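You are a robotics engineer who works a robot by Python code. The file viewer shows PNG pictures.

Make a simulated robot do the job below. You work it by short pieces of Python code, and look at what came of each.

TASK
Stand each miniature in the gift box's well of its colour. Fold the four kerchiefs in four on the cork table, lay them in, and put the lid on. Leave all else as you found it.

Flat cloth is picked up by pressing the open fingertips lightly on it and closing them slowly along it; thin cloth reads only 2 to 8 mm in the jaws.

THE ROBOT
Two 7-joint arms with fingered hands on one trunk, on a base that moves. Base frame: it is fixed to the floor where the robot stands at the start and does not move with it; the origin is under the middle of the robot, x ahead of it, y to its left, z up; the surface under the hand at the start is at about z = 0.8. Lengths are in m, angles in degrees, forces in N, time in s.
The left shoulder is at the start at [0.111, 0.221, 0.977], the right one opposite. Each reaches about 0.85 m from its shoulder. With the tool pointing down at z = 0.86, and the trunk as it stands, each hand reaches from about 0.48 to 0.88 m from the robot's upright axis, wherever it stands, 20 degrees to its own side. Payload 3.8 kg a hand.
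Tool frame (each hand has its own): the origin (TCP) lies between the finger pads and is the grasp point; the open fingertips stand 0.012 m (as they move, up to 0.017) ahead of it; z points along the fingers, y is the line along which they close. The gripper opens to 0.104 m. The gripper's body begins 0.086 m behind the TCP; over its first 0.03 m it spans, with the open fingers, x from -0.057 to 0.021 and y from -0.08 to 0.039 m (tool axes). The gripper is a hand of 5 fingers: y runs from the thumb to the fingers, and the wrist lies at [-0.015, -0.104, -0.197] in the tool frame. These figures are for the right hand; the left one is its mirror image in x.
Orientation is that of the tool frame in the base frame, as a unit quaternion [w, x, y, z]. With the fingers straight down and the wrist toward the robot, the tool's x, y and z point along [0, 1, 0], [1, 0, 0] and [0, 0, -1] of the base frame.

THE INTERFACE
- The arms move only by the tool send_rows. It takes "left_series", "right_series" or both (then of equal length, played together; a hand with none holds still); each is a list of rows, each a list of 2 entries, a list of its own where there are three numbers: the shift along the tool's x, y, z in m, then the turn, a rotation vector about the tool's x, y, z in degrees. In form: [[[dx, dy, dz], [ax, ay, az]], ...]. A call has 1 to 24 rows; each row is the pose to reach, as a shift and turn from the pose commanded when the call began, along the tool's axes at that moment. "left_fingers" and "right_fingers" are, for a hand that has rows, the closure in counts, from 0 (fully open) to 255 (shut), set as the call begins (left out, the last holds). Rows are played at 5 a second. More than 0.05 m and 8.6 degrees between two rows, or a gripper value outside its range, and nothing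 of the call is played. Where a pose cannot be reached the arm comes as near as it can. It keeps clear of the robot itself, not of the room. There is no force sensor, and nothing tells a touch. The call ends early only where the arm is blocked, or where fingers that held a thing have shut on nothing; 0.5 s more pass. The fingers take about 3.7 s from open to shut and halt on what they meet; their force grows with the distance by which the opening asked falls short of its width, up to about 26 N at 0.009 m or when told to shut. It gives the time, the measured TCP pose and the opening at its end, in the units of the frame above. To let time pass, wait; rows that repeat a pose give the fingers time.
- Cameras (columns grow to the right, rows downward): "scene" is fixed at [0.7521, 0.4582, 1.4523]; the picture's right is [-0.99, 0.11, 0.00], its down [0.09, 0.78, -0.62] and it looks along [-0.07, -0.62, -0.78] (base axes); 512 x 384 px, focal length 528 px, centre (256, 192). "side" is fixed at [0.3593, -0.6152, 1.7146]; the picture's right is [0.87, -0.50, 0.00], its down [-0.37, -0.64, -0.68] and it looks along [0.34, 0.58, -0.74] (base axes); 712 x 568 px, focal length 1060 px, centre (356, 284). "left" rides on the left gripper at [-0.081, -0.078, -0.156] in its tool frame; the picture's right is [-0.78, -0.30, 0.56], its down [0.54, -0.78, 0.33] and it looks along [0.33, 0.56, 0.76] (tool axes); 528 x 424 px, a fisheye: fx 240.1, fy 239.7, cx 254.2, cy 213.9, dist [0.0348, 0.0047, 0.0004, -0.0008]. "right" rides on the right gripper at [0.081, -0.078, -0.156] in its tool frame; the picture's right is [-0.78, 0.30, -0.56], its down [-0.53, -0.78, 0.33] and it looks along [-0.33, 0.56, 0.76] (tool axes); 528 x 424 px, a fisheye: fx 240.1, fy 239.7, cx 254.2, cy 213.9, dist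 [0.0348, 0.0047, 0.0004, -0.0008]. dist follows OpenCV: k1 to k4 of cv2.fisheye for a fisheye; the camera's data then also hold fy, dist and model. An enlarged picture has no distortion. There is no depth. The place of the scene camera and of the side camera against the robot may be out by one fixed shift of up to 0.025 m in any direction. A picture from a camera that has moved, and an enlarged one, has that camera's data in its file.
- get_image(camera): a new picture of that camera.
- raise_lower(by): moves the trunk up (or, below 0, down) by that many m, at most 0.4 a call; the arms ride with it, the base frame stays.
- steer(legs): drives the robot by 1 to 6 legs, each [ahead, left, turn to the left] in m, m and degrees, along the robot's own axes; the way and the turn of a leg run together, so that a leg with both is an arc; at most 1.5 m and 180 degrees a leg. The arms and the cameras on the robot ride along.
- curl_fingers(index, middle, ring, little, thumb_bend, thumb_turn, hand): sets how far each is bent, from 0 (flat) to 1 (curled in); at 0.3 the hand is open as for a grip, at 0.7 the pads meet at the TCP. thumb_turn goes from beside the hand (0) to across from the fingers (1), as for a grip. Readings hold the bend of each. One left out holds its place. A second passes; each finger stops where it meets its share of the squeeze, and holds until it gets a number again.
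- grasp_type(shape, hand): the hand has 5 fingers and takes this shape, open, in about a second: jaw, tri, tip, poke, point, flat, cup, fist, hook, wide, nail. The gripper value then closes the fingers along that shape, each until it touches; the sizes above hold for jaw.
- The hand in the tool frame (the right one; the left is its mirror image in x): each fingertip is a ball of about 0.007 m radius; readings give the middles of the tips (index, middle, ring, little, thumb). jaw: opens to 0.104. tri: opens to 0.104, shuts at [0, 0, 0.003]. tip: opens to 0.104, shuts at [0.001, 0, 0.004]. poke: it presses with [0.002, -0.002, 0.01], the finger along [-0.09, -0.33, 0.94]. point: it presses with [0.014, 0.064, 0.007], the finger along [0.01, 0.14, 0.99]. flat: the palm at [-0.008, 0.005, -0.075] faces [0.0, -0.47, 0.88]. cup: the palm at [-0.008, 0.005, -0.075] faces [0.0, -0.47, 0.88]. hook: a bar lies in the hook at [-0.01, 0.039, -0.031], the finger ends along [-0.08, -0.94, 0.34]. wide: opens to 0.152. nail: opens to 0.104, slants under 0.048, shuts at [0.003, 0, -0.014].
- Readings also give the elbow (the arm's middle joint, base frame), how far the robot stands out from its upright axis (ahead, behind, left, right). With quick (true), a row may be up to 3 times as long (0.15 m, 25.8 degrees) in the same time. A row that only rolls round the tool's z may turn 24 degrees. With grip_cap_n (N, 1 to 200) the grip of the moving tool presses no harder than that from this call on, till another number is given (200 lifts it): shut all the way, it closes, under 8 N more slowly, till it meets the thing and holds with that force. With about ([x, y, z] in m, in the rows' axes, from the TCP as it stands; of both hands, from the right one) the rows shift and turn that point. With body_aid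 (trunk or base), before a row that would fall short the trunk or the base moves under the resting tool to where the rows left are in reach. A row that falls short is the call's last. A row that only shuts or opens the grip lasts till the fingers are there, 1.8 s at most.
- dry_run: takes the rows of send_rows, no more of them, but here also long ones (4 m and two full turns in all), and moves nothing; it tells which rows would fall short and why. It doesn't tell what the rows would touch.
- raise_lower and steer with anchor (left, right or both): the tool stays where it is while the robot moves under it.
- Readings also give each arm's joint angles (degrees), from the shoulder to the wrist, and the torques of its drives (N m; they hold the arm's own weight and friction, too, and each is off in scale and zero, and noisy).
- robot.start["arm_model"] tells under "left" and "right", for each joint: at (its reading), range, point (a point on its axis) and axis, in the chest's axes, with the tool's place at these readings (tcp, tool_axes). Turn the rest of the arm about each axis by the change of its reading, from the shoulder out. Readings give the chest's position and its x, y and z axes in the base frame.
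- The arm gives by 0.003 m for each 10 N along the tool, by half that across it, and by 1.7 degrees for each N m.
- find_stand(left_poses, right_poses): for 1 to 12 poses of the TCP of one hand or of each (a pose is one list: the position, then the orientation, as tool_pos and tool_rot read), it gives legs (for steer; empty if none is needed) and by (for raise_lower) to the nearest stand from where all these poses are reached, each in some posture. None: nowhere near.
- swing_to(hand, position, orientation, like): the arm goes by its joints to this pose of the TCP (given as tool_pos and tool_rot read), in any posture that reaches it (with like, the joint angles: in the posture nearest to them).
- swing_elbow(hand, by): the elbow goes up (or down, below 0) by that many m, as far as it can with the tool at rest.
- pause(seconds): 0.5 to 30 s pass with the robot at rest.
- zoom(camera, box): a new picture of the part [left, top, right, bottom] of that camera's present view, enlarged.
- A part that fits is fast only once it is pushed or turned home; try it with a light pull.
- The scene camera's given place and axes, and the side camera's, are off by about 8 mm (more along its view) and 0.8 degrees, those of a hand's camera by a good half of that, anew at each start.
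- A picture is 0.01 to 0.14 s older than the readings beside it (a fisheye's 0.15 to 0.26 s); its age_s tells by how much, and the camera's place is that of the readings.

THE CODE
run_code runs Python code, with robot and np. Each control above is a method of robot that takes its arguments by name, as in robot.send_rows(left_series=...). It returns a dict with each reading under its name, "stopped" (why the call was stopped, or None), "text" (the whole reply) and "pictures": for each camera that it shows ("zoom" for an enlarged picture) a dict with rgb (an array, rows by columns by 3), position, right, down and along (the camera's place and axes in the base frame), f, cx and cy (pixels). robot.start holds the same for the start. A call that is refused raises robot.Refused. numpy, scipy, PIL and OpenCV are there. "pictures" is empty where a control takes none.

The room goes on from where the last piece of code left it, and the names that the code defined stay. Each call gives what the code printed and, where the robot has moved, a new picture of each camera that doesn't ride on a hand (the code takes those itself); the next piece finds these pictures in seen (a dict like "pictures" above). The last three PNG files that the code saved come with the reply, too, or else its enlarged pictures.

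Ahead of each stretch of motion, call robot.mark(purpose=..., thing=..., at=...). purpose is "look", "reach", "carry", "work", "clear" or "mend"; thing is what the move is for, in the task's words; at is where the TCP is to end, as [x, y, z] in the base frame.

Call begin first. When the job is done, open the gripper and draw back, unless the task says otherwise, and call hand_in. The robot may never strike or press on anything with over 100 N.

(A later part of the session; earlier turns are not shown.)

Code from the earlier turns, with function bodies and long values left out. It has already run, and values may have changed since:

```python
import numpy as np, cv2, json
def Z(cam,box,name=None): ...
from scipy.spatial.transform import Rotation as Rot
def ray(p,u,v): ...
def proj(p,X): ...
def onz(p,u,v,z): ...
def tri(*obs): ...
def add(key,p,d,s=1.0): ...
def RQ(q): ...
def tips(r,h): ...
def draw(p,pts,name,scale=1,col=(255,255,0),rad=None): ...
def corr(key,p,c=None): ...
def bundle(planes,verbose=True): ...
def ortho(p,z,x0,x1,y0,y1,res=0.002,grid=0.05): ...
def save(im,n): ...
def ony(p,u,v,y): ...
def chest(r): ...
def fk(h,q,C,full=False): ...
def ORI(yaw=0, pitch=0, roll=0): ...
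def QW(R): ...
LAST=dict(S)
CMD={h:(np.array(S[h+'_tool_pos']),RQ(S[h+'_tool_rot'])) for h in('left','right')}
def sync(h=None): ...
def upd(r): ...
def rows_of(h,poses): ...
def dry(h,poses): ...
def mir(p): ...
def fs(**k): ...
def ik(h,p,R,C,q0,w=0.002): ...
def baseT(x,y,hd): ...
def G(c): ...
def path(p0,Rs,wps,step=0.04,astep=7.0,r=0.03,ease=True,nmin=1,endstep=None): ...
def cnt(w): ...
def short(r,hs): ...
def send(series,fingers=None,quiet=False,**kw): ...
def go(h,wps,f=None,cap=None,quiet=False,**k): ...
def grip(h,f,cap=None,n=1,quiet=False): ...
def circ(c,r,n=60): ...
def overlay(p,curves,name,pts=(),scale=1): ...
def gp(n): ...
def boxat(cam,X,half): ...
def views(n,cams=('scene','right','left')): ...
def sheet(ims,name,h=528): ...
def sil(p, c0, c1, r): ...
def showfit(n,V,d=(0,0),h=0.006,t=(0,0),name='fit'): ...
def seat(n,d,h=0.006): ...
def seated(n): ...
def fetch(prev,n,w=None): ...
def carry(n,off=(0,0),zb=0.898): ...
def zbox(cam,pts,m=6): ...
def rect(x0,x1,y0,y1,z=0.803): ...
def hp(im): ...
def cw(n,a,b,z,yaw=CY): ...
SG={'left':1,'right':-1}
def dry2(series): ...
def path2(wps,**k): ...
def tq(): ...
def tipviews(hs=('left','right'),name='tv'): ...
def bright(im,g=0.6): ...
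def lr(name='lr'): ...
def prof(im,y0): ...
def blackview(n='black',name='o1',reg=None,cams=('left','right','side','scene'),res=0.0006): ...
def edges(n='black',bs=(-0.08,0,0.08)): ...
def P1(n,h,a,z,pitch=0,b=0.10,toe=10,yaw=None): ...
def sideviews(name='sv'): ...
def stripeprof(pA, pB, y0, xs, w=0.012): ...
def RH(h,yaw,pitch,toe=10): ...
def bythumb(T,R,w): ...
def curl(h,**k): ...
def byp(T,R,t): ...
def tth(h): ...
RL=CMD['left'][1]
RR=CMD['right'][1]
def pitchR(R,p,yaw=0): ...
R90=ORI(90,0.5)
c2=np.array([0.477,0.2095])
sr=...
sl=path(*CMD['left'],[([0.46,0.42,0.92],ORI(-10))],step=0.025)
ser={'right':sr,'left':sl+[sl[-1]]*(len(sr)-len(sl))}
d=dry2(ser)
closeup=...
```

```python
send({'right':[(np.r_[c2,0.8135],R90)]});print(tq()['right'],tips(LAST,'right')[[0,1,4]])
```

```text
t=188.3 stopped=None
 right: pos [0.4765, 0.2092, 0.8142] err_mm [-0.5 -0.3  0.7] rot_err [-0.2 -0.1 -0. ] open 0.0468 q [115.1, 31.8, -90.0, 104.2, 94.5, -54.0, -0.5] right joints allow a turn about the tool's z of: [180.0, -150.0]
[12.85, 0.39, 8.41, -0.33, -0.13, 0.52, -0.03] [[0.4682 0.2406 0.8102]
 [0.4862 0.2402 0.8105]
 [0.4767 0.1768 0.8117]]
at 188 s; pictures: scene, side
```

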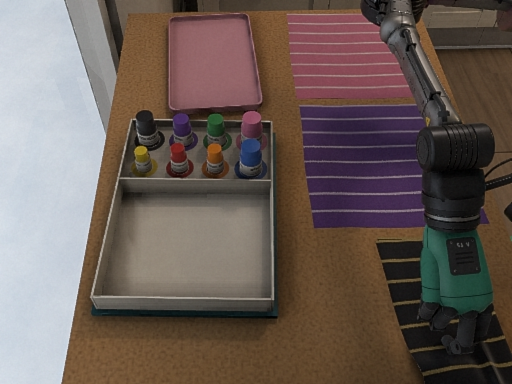

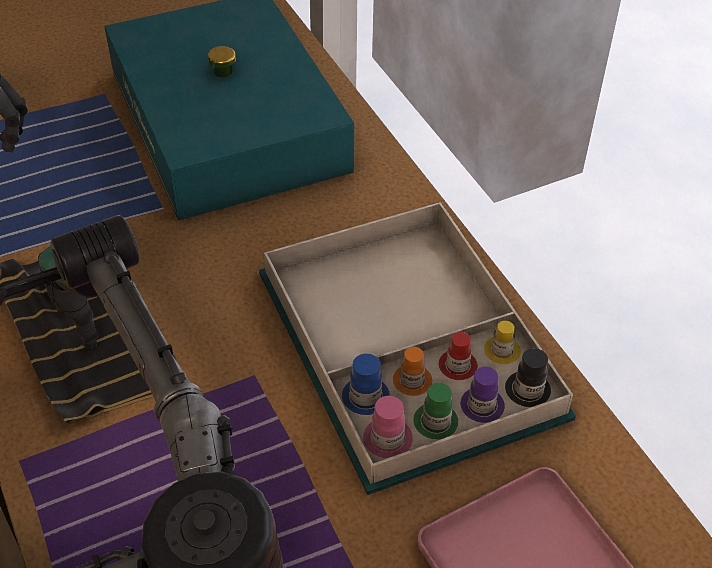

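```python
robot.mark(purpose='work',thing='black kerchief',at=[c2[0],c2[1],0.8143])
R90=ORI(90,1.0)
send({'right':[(np.r_[c2,0.8143],R90)]*9},{'right':255},grip_cap_n=7);print(tq()['right'],LAST['right_fingertips'])
closeup('right',('right','left','scene','side'),half=(0.065,0.04,0.015))
```

```text
t=190.6 stopped=None
 right: pos [0.4769, 0.2096, 0.8148] err_mm [-0.1  0.1  0.5] rot_err [-0.2 -0.2 -0. ] open 0.0 q [114.9, 32.0, -89.8, 104.4, 94.3, -53.6, -0.5] right joints allow a turn about the tool's z of: [180.0, -150.0]
[12.81, 0.11, 8.29, -0.12, -0.11, 0.42, 0.06] [[0.0091, 0.0034, 0.0043], [-0.0091, 0.0, 0.0044], [-0.0248, -0.0062, -0.0566], [-0.0355, -0.0073, -0.0623], [0.0, -0.0083, 0.0042]]
at 191 s; pictures: scene, side, s1.png
```

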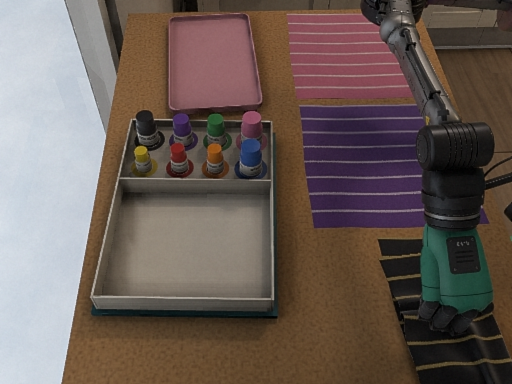

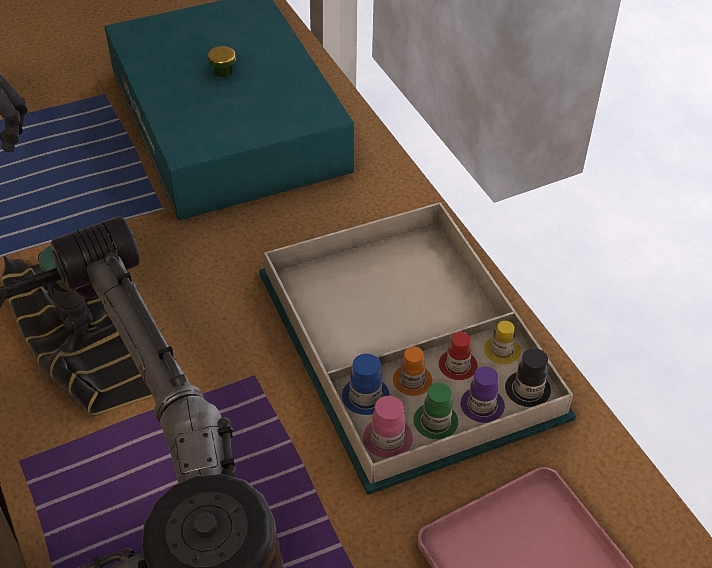

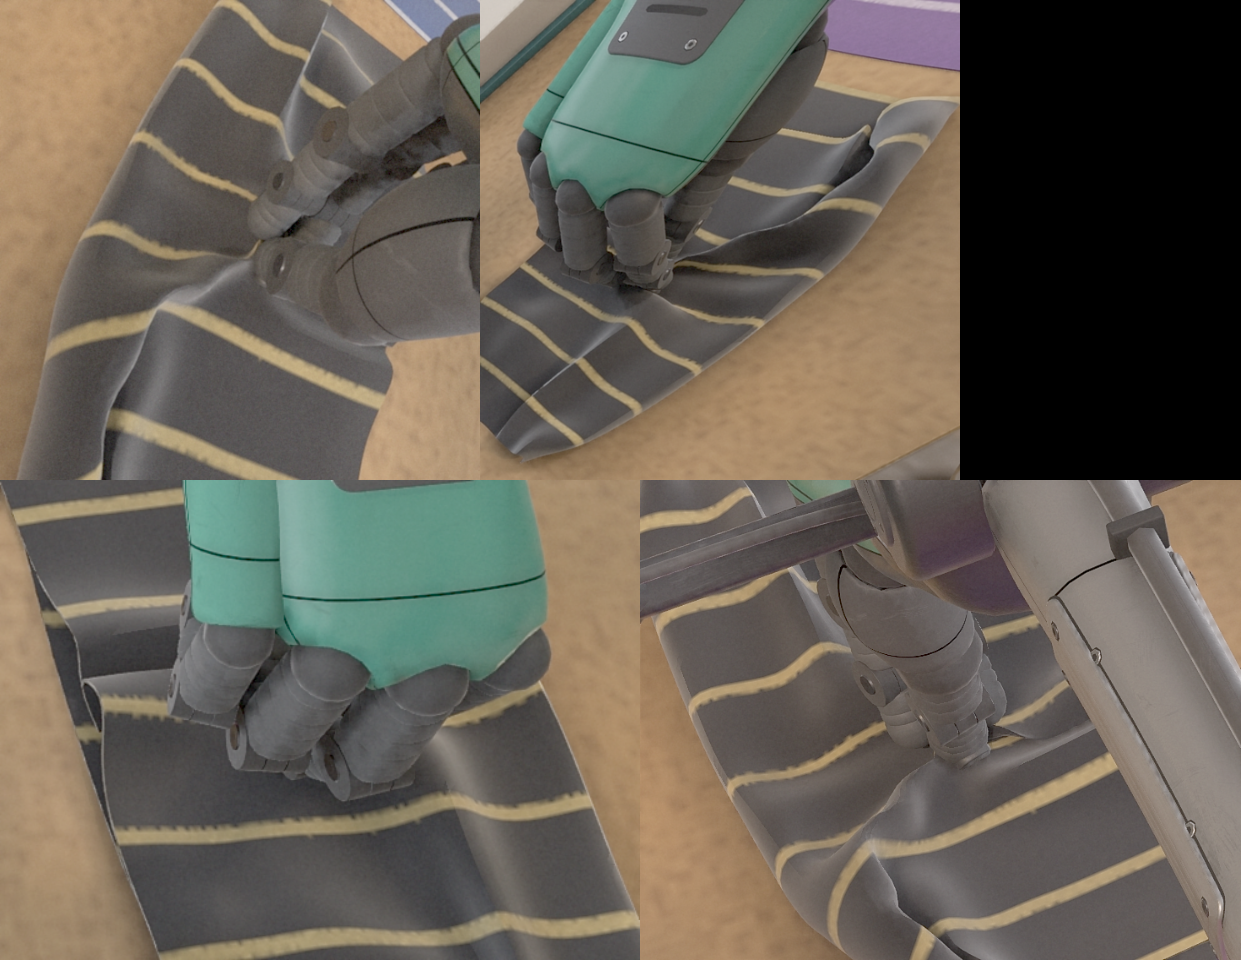

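```python
robot.mark(purpose='mend',thing='black kerchief',at=[c2[0],c2[1]-0.005,0.8143])
send({'right':[(np.r_[c2[0],c2[1]-0.0008*i,0.8143],ORI(90,1.0+0.15*i)) for i in range(1,9)]},{'right':cnt(0.048)},grip_cap_n=7);print(tq()['right'],LAST['right_fingertips'])
closeup('right',('right','left','scene','side'),half=(0.07,0.12,0.01))
```

```text
t=192.8 stopped=None
 right: pos [0.4766, 0.2034, 0.8149] err_mm [-0.4  0.3  0.6] rot_err [-0.1  0.2 -0.1] open 0.0488 q [114.2, 34.0, -89.4, 105.9, 94.4, -52.7, -1.0] right joints allow a turn about the tool's z of: [190.0, -160.0]
[12.61, 0.83, 8.1, -0.04, -0.03, 0.22, -0.04] [[0.0085, 0.0313, 0.0037], [-0.0088, 0.0316, 0.0033], [-0.025, -0.008, -0.0555], [-0.0369, -0.0083, -0.0617], [0.0004, -0.0324, 0.0033]]
at 193 s; pictures: scene, side, s1.png
```

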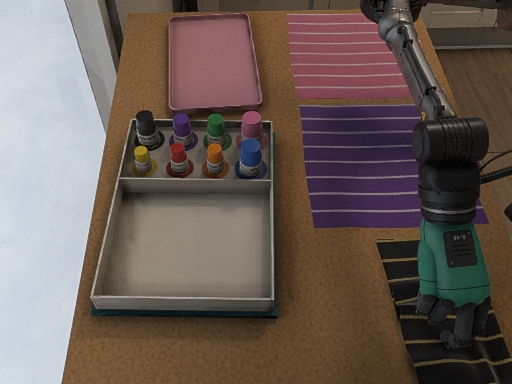

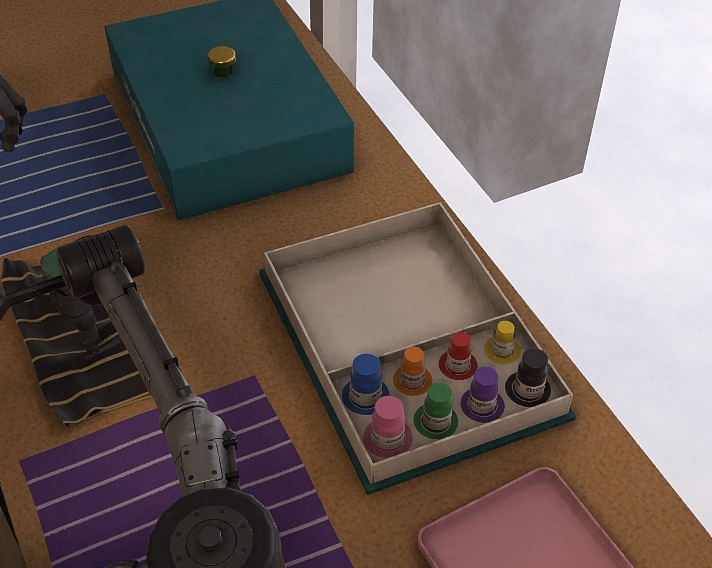

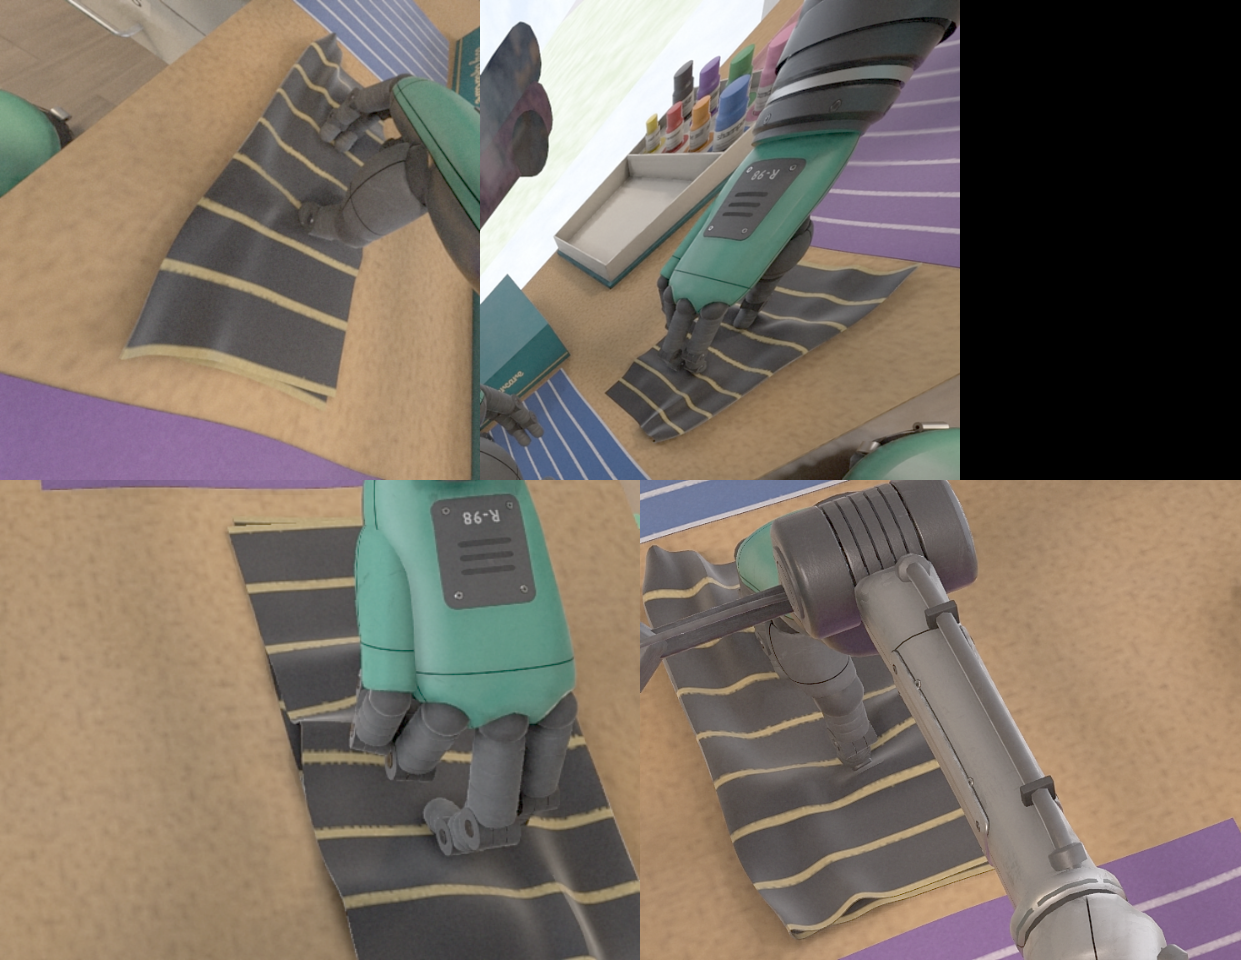

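```python
def err(h): return np.array(LAST[h+'_tool_pos'])-CMD[h][0]
def touch(h,dz=0.005,want=0.0007,tries=3):
    """from a free pose reached downward, go down dz and settle at a light press"""
    e0=err(h)[2];p,R=CMD[h];z=p[2]-dz
    for i in range(tries):
        send({h:[(np.r_[p[:2],z],R)]},quiet=True);pr=err(h)[2]-e0
        print(h,'z cmd',round(z,4),'meas',LAST[h+'_tool_pos'][2],'press mm',round(pr*1000,1),'tips z',np.round(tips(LAST,h)[[0,1,4],2],4),'tq',LAST[h+'_joint torques'][:3])
        if pr>0.0005: break
        z-=0.0012
    return z+max(pr-want,0) if pr>0.0005 else z
RLm=ORI(-90,-1.5)
M=np.array([0.430,0.245])
robot.mark(purpose='reach',thing='black kerchief',at=[M[0],M[1],0.816])
sr=path(*CMD['right'],[([0.48,0.20,0.85],ORI(90)),([0.55,0.17,0.875],ORI(90))],step=0.025)
sl=path(*CMD['left'],[([0.435,0.33,0.90],ORI(-60)),([M[0],M[1]+0.005,0.85],RLm),([M[0],M[1],0.8205],RLm)],astep=7.5,step=0.025)
ser={'left':sl,'right':sr+[sr[-1]]*(len(sl)-len(sr))}
d=dry2(ser);print(len(sl),len(sr),d[:300])
if 'every row' in d:
    send(ser,{'left':cnt(0.098)},grip_cap_n=20)
    print(tips(LAST,'left')[[0,1,4]],tq())
    closeup('left',('left','right','scene','side'),half=(0.04,0.08,0.01))
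```

```text
14 6 every row is in reach
left fingertips at the last pose, as now bent (base frame): [[0.42, 0.218, 0.816], [0.438, 0.218, 0.815], [0.454, 0.251, 0.875], [0.466, 0.252, 0.882], [0.429, 0.273, 0.818]]
right fingertips at the last pose, as now bent (base frame): [[0.542, 0.201, 0.871], [0.559, 0.201, 0.8
t=196.3 stopped=None
 left: pos [0.4298, 0.2454, 0.8193] err_mm [-0.2  0.4 -1.2] rot_err [0.1 0.1 0. ] open 0.0959 q [88.8, 48.8, -56.6, 106.7, 108.9, -87.8, -50.7]
 right: pos [0.5498, 0.1699, 0.8742] err_mm [-0.2 -0.1 -0.8] rot_err [ 0.2 -0.2  0. ] open 0.0484 q [118.0, 35.0, -84.3, 92.7, 105.9, -63.5, -15.9] left joints allow a turn about the tool's z of: [90.0, -230.0] right joints allow a turn about the tool's z of: [190.0, -80.0]
[[0.4212 0.1894 0.8133]
 [0.4385 0.1901 0.8141]
 [0.4298 0.3012 0.8191]] {'left': [12.9, 2.49, 6.65, 1.1, 0.61, 0.5, 0.0], 'right': [15.02, 0.25, 9.4, -0.67, 0.16, 0.7, 0.02]}
at 196 s; pictures: scene, side, s1.png
```

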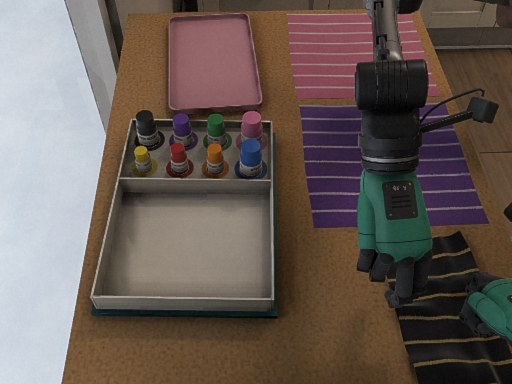

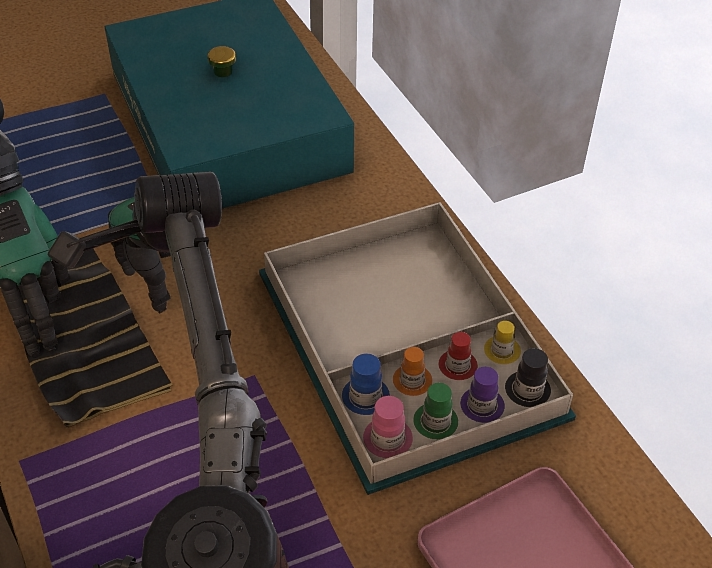

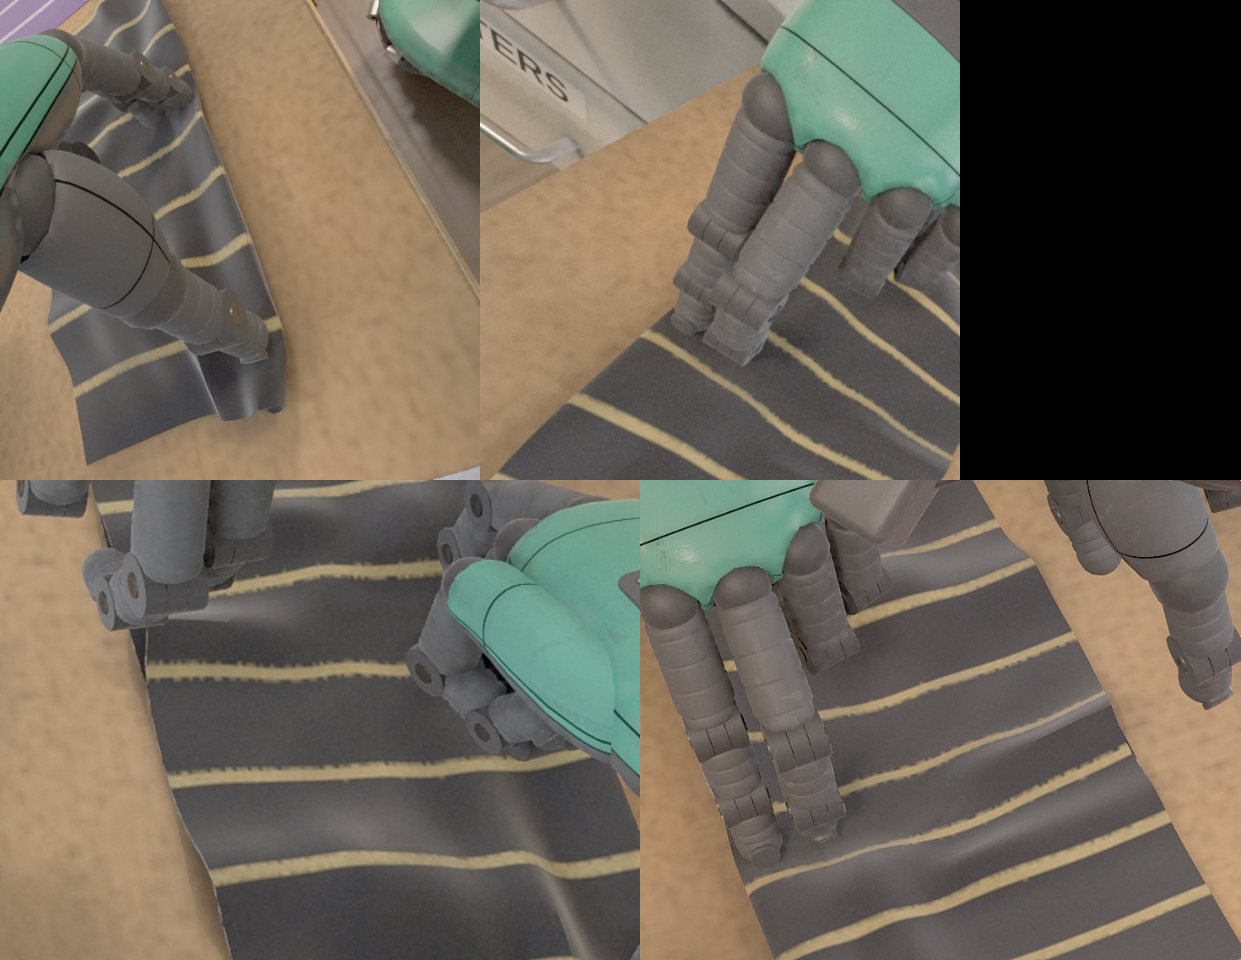

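```python
zt=touch('left',0.0038)
robot.mark(purpose='work',thing='black kerchief',at=[M[0],M[1]+0.02,float(zt)])
send({'left':[(np.array([M[0],M[1]+0.02*i/8,zt]),RLm) for i in range(1,9)]},{'left':cnt(0.08)},grip_cap_n=7)
print(tips(LAST,'left')[[0,1,4]],tq())
closeup('left',('left','right','scene','side'),half=(0.04,0.08,0.01))
```

```text
left z cmd 0.8167 meas 0.8162 press mm 0.7 tips z [0.8102 0.811  0.816 ] tq [12.34, 2.37, 6.74]
t=199.0 stopped=None
 left: pos [0.4295, 0.2654, 0.8158] err_mm [-0.5  0.4 -0.9] rot_err [-0.   0.1  0. ] open 0.0698 q [88.7, 51.2, -56.9, 105.4, 110.1, -88.2, -54.0] left joints allow a turn about the tool's z of: [130.0, -230.0]
[[0.4222 0.2227 0.8099]
 [0.4383 0.2227 0.8109]
 [0.4299 0.3083 0.8144]] {'left': [12.43, 2.4, 6.54, 1.03, 0.49, 0.36, -0.03], 'right': [15.22, 0.0, 9.33, -0.54, 0.18, 0.7, 0.03]}
at 199 s; pictures: scene, side, s1.png
```

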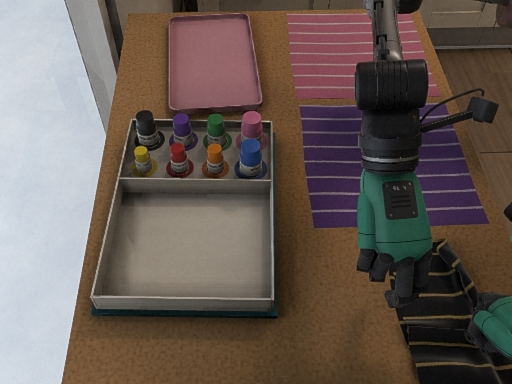

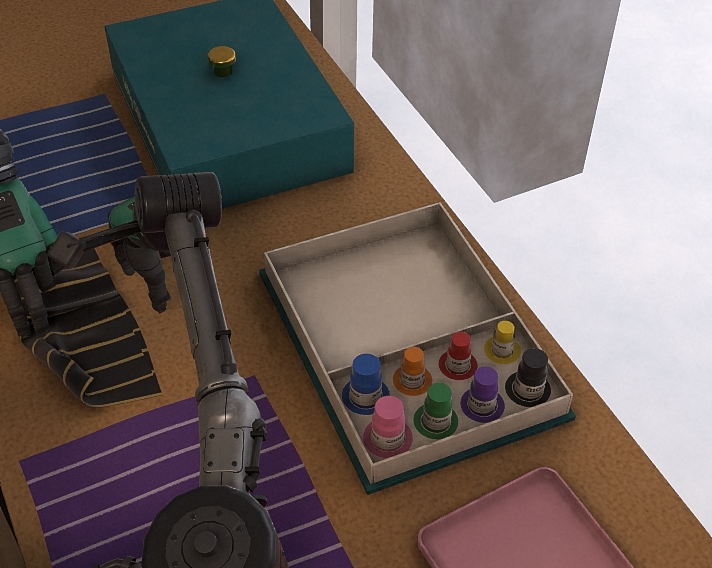

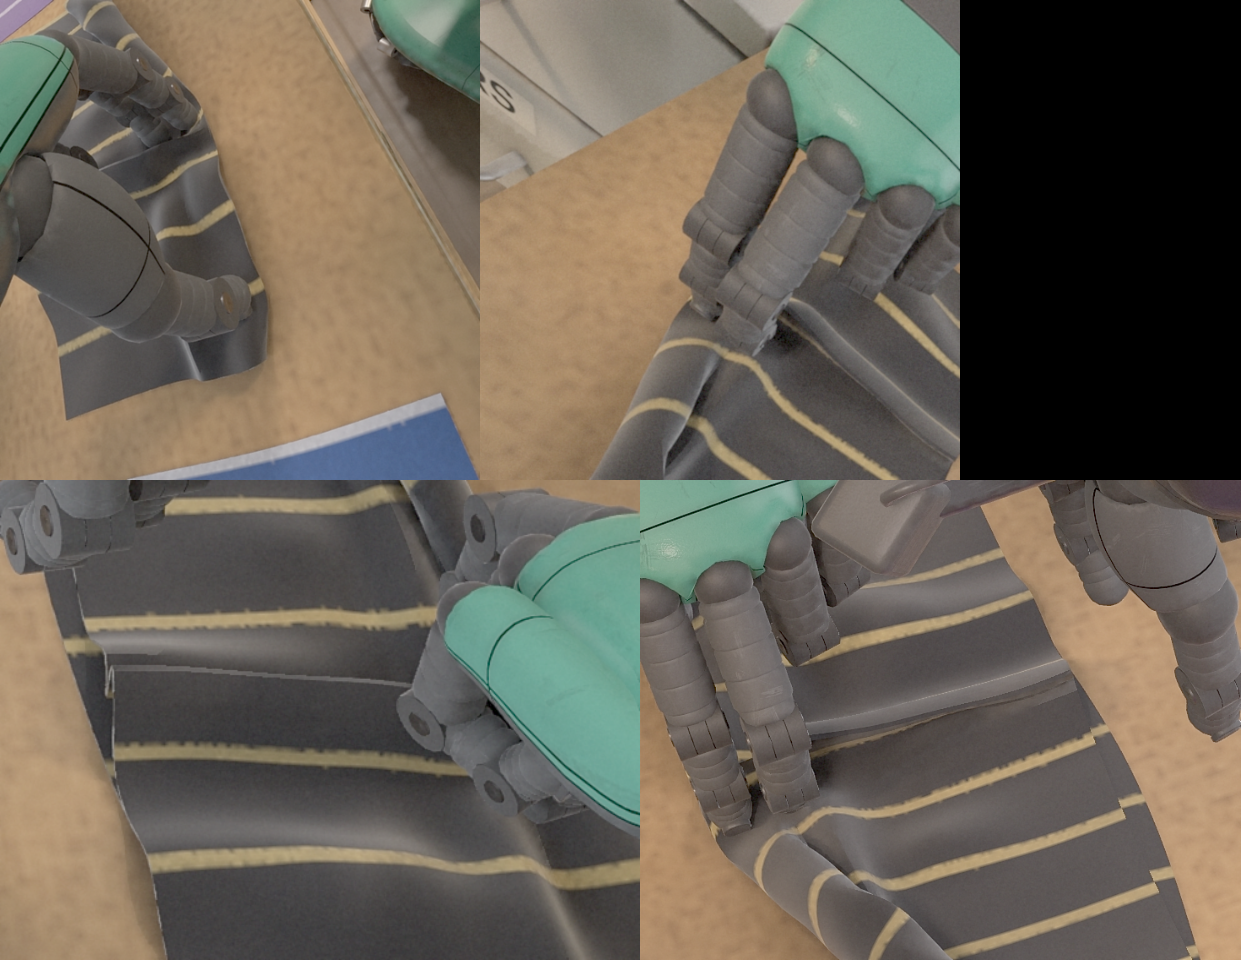

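```python
robot.mark(purpose='mend',thing='black kerchief',at=[M[0],M[1],float(zt)])
send({'left':[(np.array([M[0],M[1]+0.02-0.024*i/8,zt-0.0005*i/8]),RLm) for i in range(1,9)]},{'left':cnt(0.098)},grip_cap_n=7)
print(tips(LAST,'left')[[0,1,4]],tq())
closeup('left',('left','right','scene','side'),half=(0.08,0.15,0.01))
```

```text
t=201.0 stopped=None
 left: pos [0.4295, 0.2417, 0.8163] err_mm [-0.5  0.7  0.1] rot_err [-0.   0.1  0. ] open 0.0971 q [88.9, 48.8, -57.4, 107.0, 108.8, -86.9, -50.6] left joints allow a turn about the tool's z of: [90.0, -230.0]
[[0.4221 0.19   0.8097]
 [0.4379 0.187  0.8103]
 [0.4299 0.2983 0.815 ]] {'left': [12.62, 1.83, 6.3, 1.28, 0.5, 0.49, 0.01], 'right': [15.1, 0.03, 9.46, -0.66, 0.16, 0.69, 0.03]}
at 201 s; pictures: scene, side, s1.png
```

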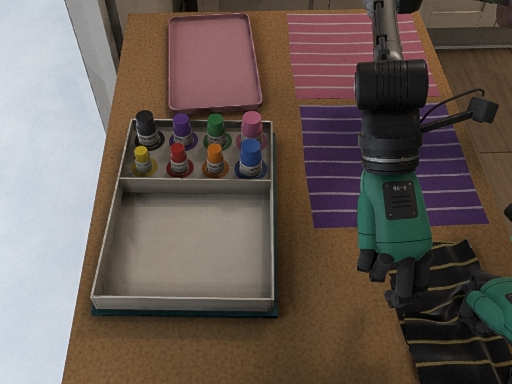

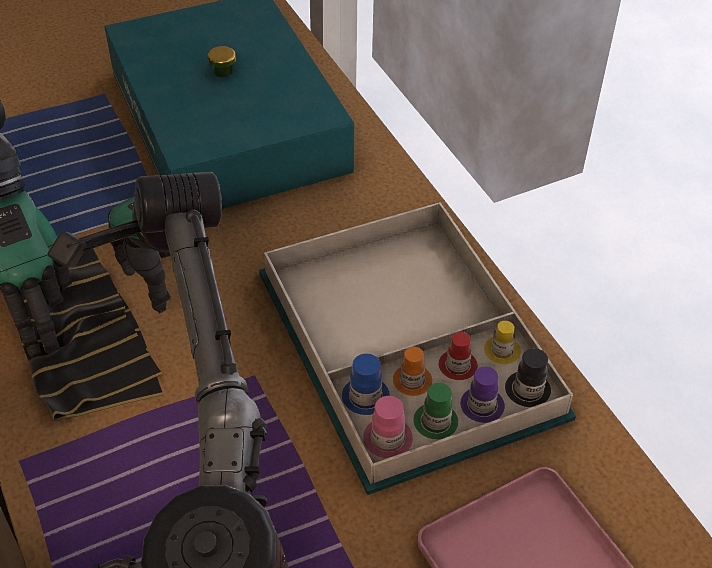

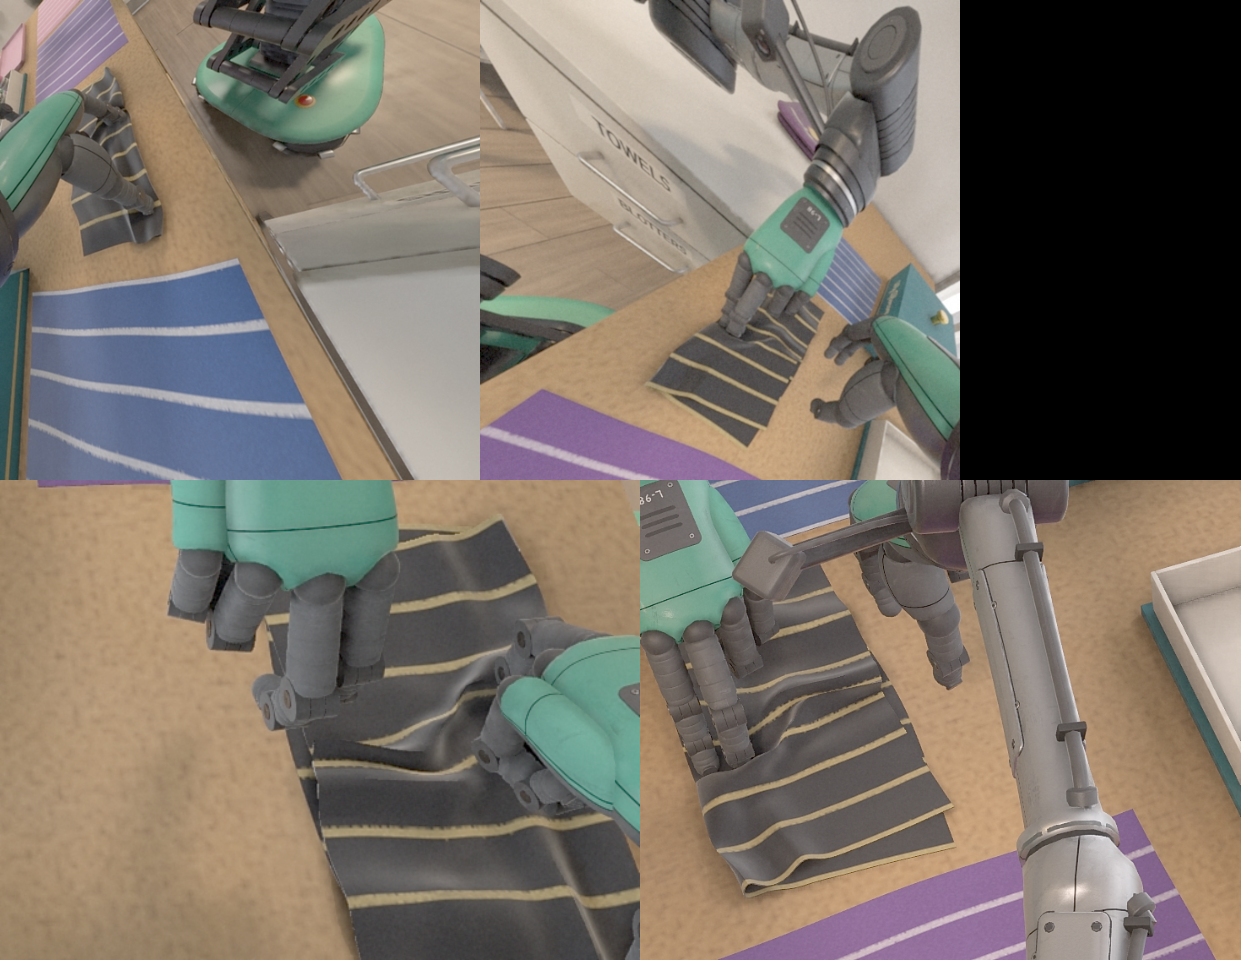

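```python
robot.mark(purpose='clear',thing='black kerchief',at=[0.44,0.42,0.92])
go('left',[([M[0],M[1],0.86],RLm),([0.44,0.36,0.92],ORI(-60)),([0.45,0.46,0.93],ORI(-20))],f=cnt(0.06),cap=20,astep=7.5,step=0.03)
blackview(reg=(0.38,0.60,0.04,0.37),res=0.0005)
```

```text
t=203.9 stopped=None
 left: pos [0.4498, 0.4607, 0.9287] err_mm [-0.2  0.7 -1.3] rot_err [-0.3  0.2 -0. ] open 0.0597 q [98.0, 72.4, -50.3, 101.2, 97.4, -81.3, -8.2] left joints allow a turn about the tool's z of: [80.0, -170.0]
at 204 s; pictures: scene, side, o1.png
```

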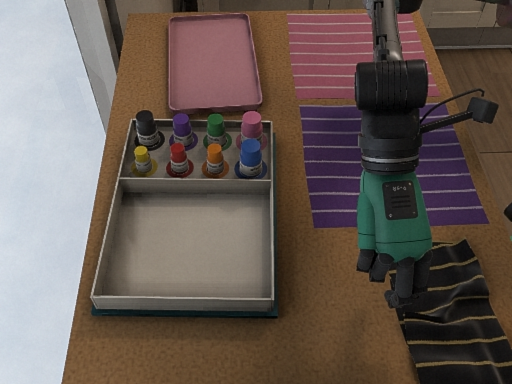

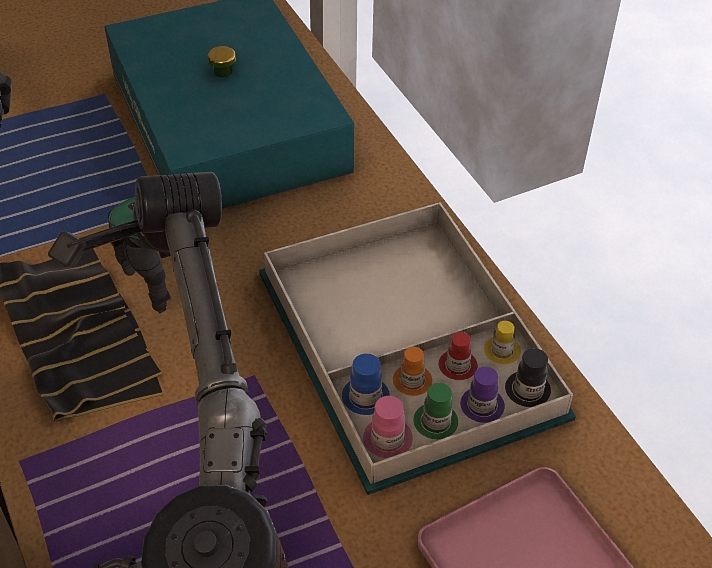

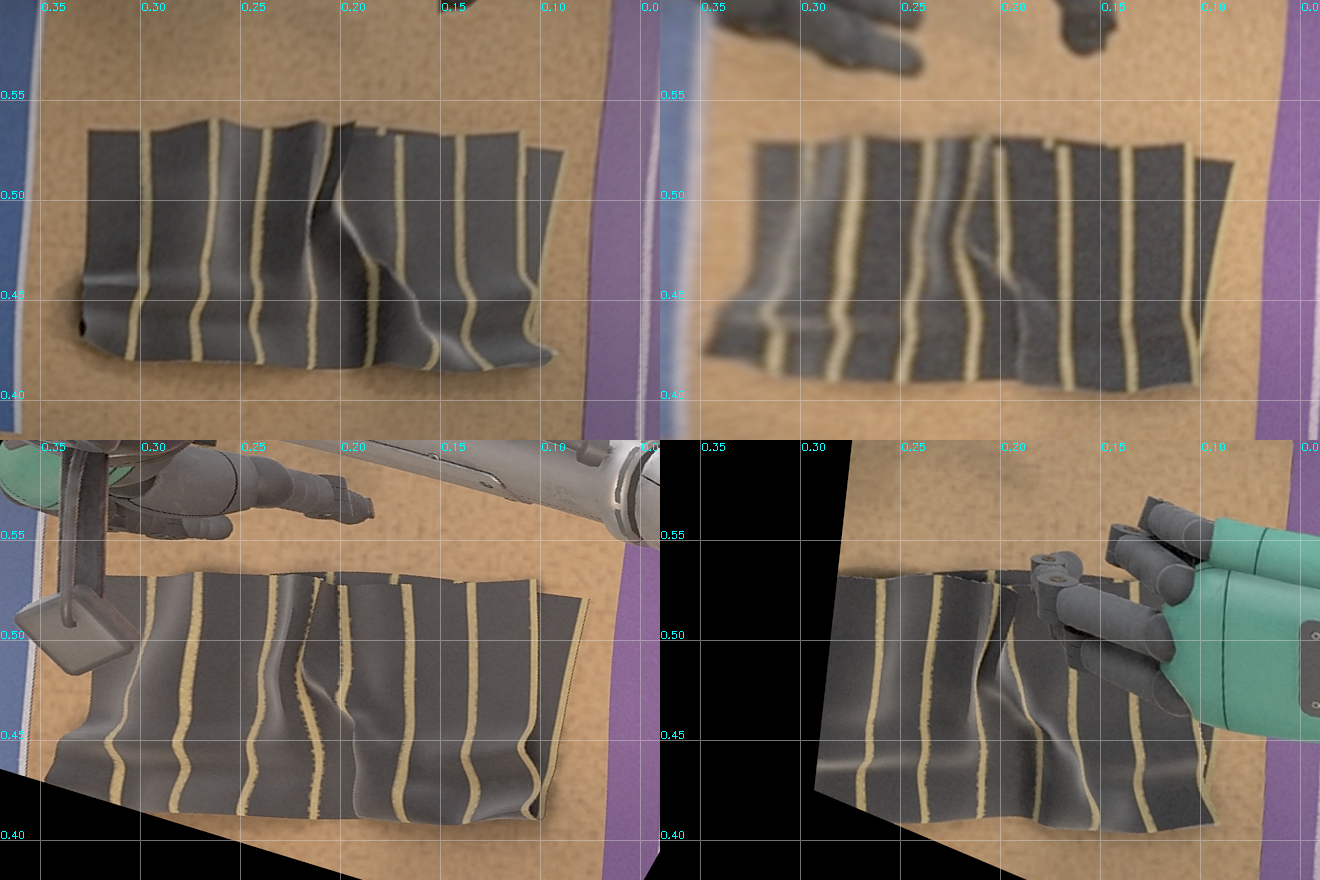

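```python
Rs=ORI(90,7)
robot.mark(purpose='mend',thing='black kerchief',at=[0.495,0.142,0.818])
w=0.048
pp=path(*CMD['right'],[bythumb([0.497,0.137,0.84],Rs,w),bythumb([0.495,0.135,0.8155],Rs,w)],step=0.025)
pp+=[bythumb([0.495,0.135,0.8105],Rs,w)]*2+[bythumb([0.495,0.135-0.026*i/6,0.8105],Rs,w) for i in range(1,7)]+[bythumb([0.495,0.108,0.8105],Rs,w),bythumb([0.495,0.108,0.825],Rs,w),bythumb([0.49,0.125,0.85],Rs,w)]
send({'right':pp})
blackview(reg=(0.38,0.60,0.04,0.37),res=0.0005)
```

```text
t=207.6 stopped=None
 right: pos [0.4893, 0.1549, 0.8562] err_mm [-0.7 -0.7 -0.6] rot_err [-0.2  0.1 -0.1] open 0.0488 q [113.6, 45.5, -83.2, 111.9, 100.4, -53.9, -7.4] right joints allow a turn about the tool's z of: [200.0, -160.0]
at 208 s; pictures: scene, side, o1.png
```

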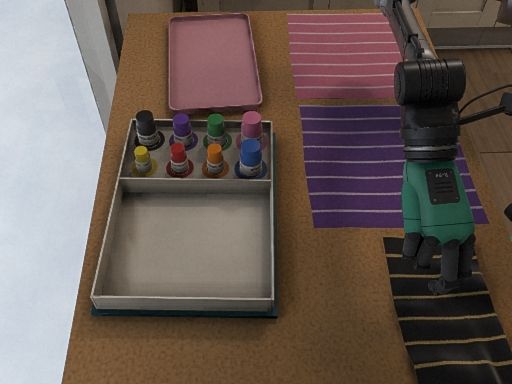

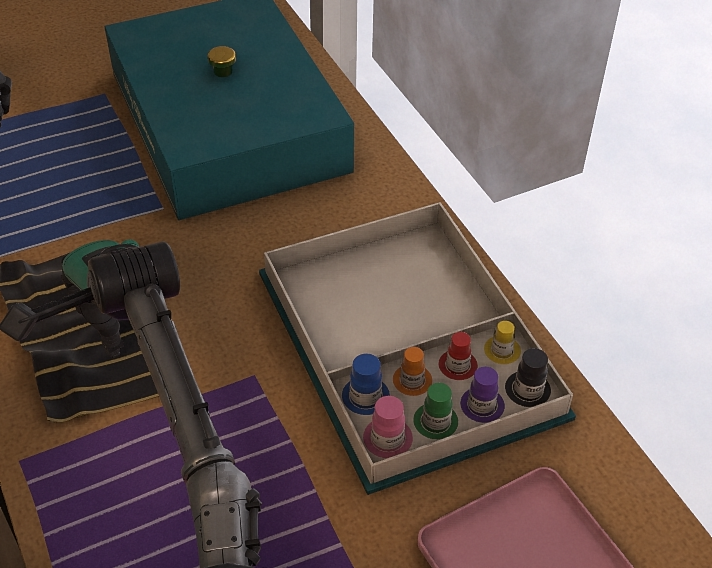

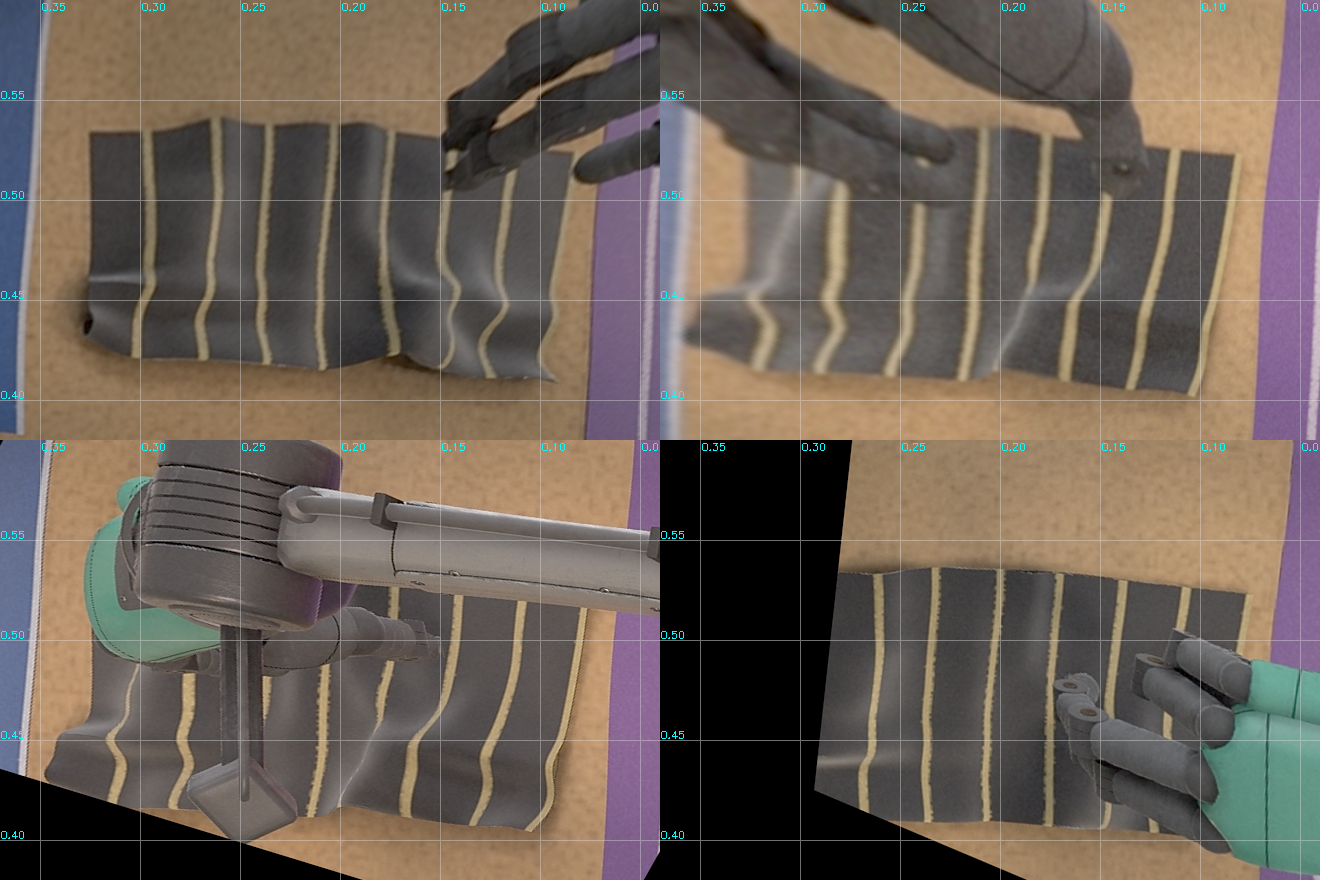

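```python
Re=ORI(90,-3.5)
E=np.array([0.480,0.304])
robot.mark(purpose='reach',thing='black kerchief',at=[E[0],E[1],0.816])
pp=path(*CMD['right'],[([E[0],E[1]-0.01,0.85],Re),([E[0],E[1],0.8205],Re)],step=0.03)
print(dry('right',pp)[:100])
send({'right':pp},{'right':cnt(0.052)},grip_cap_n=20)
zt=touch('right',0.0048,want=0.0010)
robot.mark(purpose='work',thing='black kerchief',at=[E[0],E[1]-0.013,float(zt)])
send({'right':[(np.array([E[0],E[1]-0.013*i/6,zt-0.0005*i/6]),Re) for i in range(1,7)]},{'right':cnt(0.024)},grip_cap_n=7)
print(tips(LAST,'right')[[0,1,4]],tq())
closeup('right',('right','left','side'),half=(0.06,0.05,0.012))
```

```text
every row is in reach
right fingertips at the last pose, as now bent (base frame): [[0.472, 0.334, 0
t=209.5 stopped=None
 right: pos [0.4788, 0.304, 0.82] err_mm [-1.2  0.  -0.5] rot_err [-0.1  0.   0.1] open 0.0511 q [116.9, 10.3, -89.8, 81.5, 96.7, -58.8, -1.8] right joints allow a turn about the tool's z of: [120.0, -60.0]
right z cmd 0.8157 meas 0.8157 press mm 0.5 tips z [0.81   0.8095 0.8146] tq [15.57, 1.1, 9.03]
t=211.6 stopped=None
 right: pos [0.4797, 0.291, 0.8149] err_mm [-0.3  0.  -0.3] rot_err [-0.1 -0.1  0. ] open 0.0187 q [116.5, 13.0, -90.6, 84.6, 96.3, -57.7, -1.5] right joints allow a turn about the tool's z of: [130.0, -70.0]
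[[0.471  0.3064 0.8094]
 [0.4891 0.3074 0.8114]
 [0.4799 0.2771 0.8132]] {'left': [10.78, 2.22, 7.09, 0.02, 0.1, 0.74, 0.01], 'right': [15.26, 0.41, 9.07, -0.86, 0.08, 0.39, -0.02]}
at 212 s; pictures: scene, side, s1.png
```

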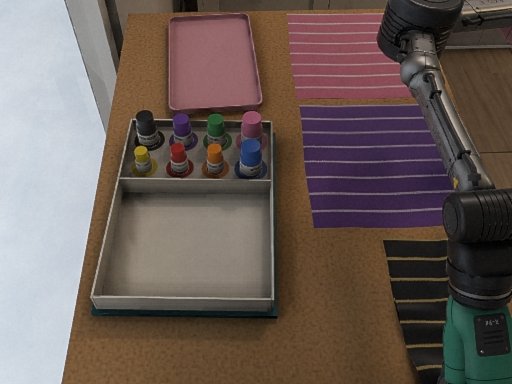

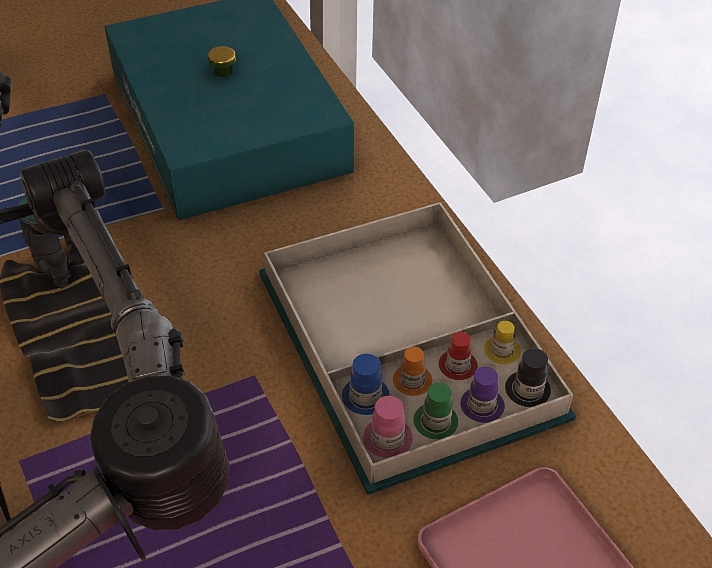

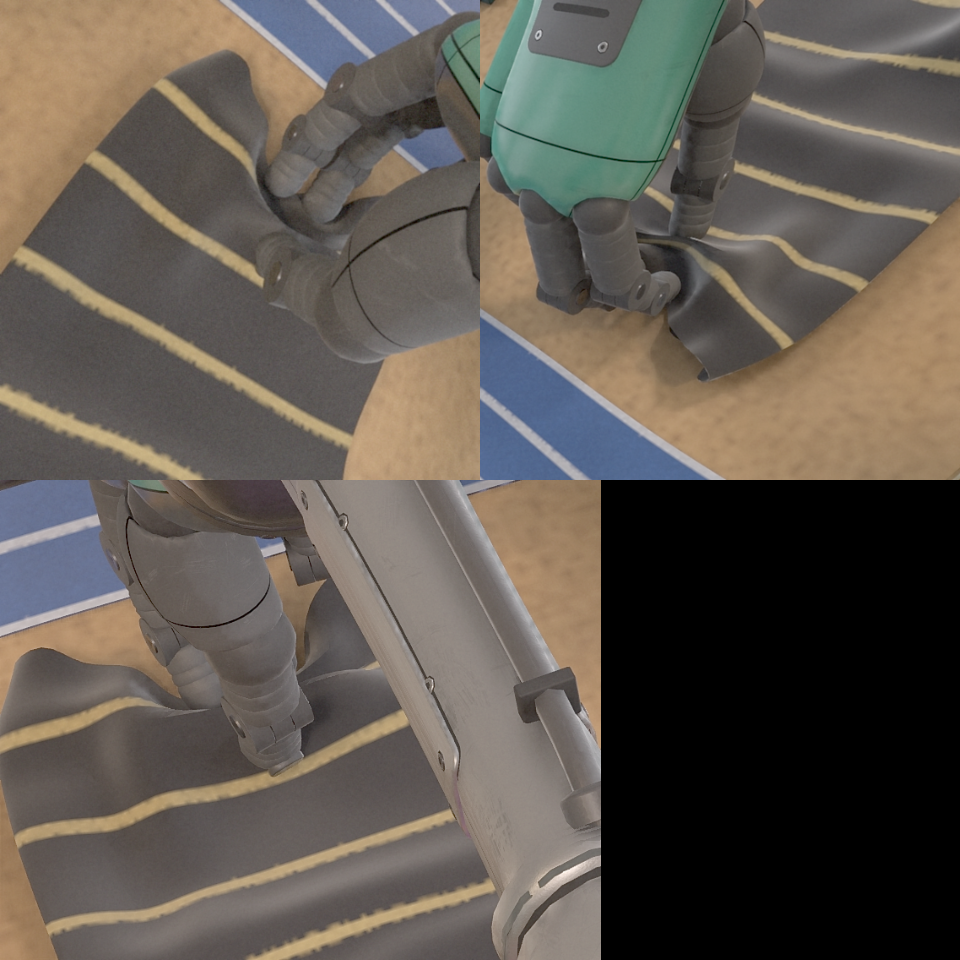

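```python
send({'right':[(np.array([E[0],E[1]-0.013-0.003*min(i,3)/3,zt-0.0005]),Re) for i in range(1,6)]},{'right':255},grip_cap_n=9)
print(LAST['right_fingertips'])
p=CMD['right'][0]
send({'right':[(p+[0,0.002,0.005],Re),(p+[0,0.002,0.014],ORI(90,-2)),(p+[0,0,0.025],ORI(90,0)),(p+[0,-0.003,0.035],ORI(90,2))]})
print(LAST['right_fingertips'])
closeup('right',('right','left','side'),half=(0.07,0.06,0.025),dz=-0.02)
```

```text
t=213.2 stopped=None
 right: pos [0.4797, 0.2877, 0.8152] err_mm [-0.3 -0.3  0. ] rot_err [-0.1 -0.1  0. ] open 0.0105 q [116.5, 13.6, -90.6, 85.3, 96.3, -57.8, -1.4] right joints allow a turn about the tool's z of: [130.0, -70.0]
[[0.0083, 0.0086, 0.0032], [-0.0095, 0.0079, 0.0021], [-0.0253, -0.0046, -0.0649], [-0.0375, -0.0044, -0.0697], [0.0012, -0.004, -0.0006]]
t=214.5 stopped=None
 right: pos [0.48, 0.2849, 0.85] err_mm [ 0.  -0.1 -0.2] rot_err [ 0.1 -0.2  0.1] open 0.0047 q [117.0, 17.7, -87.0, 89.5, 96.2, -55.8, -0.9] right joints allow a turn about the tool's z of: [140.0, -80.0]
[[0.0092, 0.0075, 0.0044], [-0.0087, 0.0076, 0.0033], [-0.0253, -0.0046, -0.0649], [-0.0375, -0.0044, -0.0697], [0.0005, -0.0048, 0.001]]
at 215 s; pictures: scene, side, s1.png
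```

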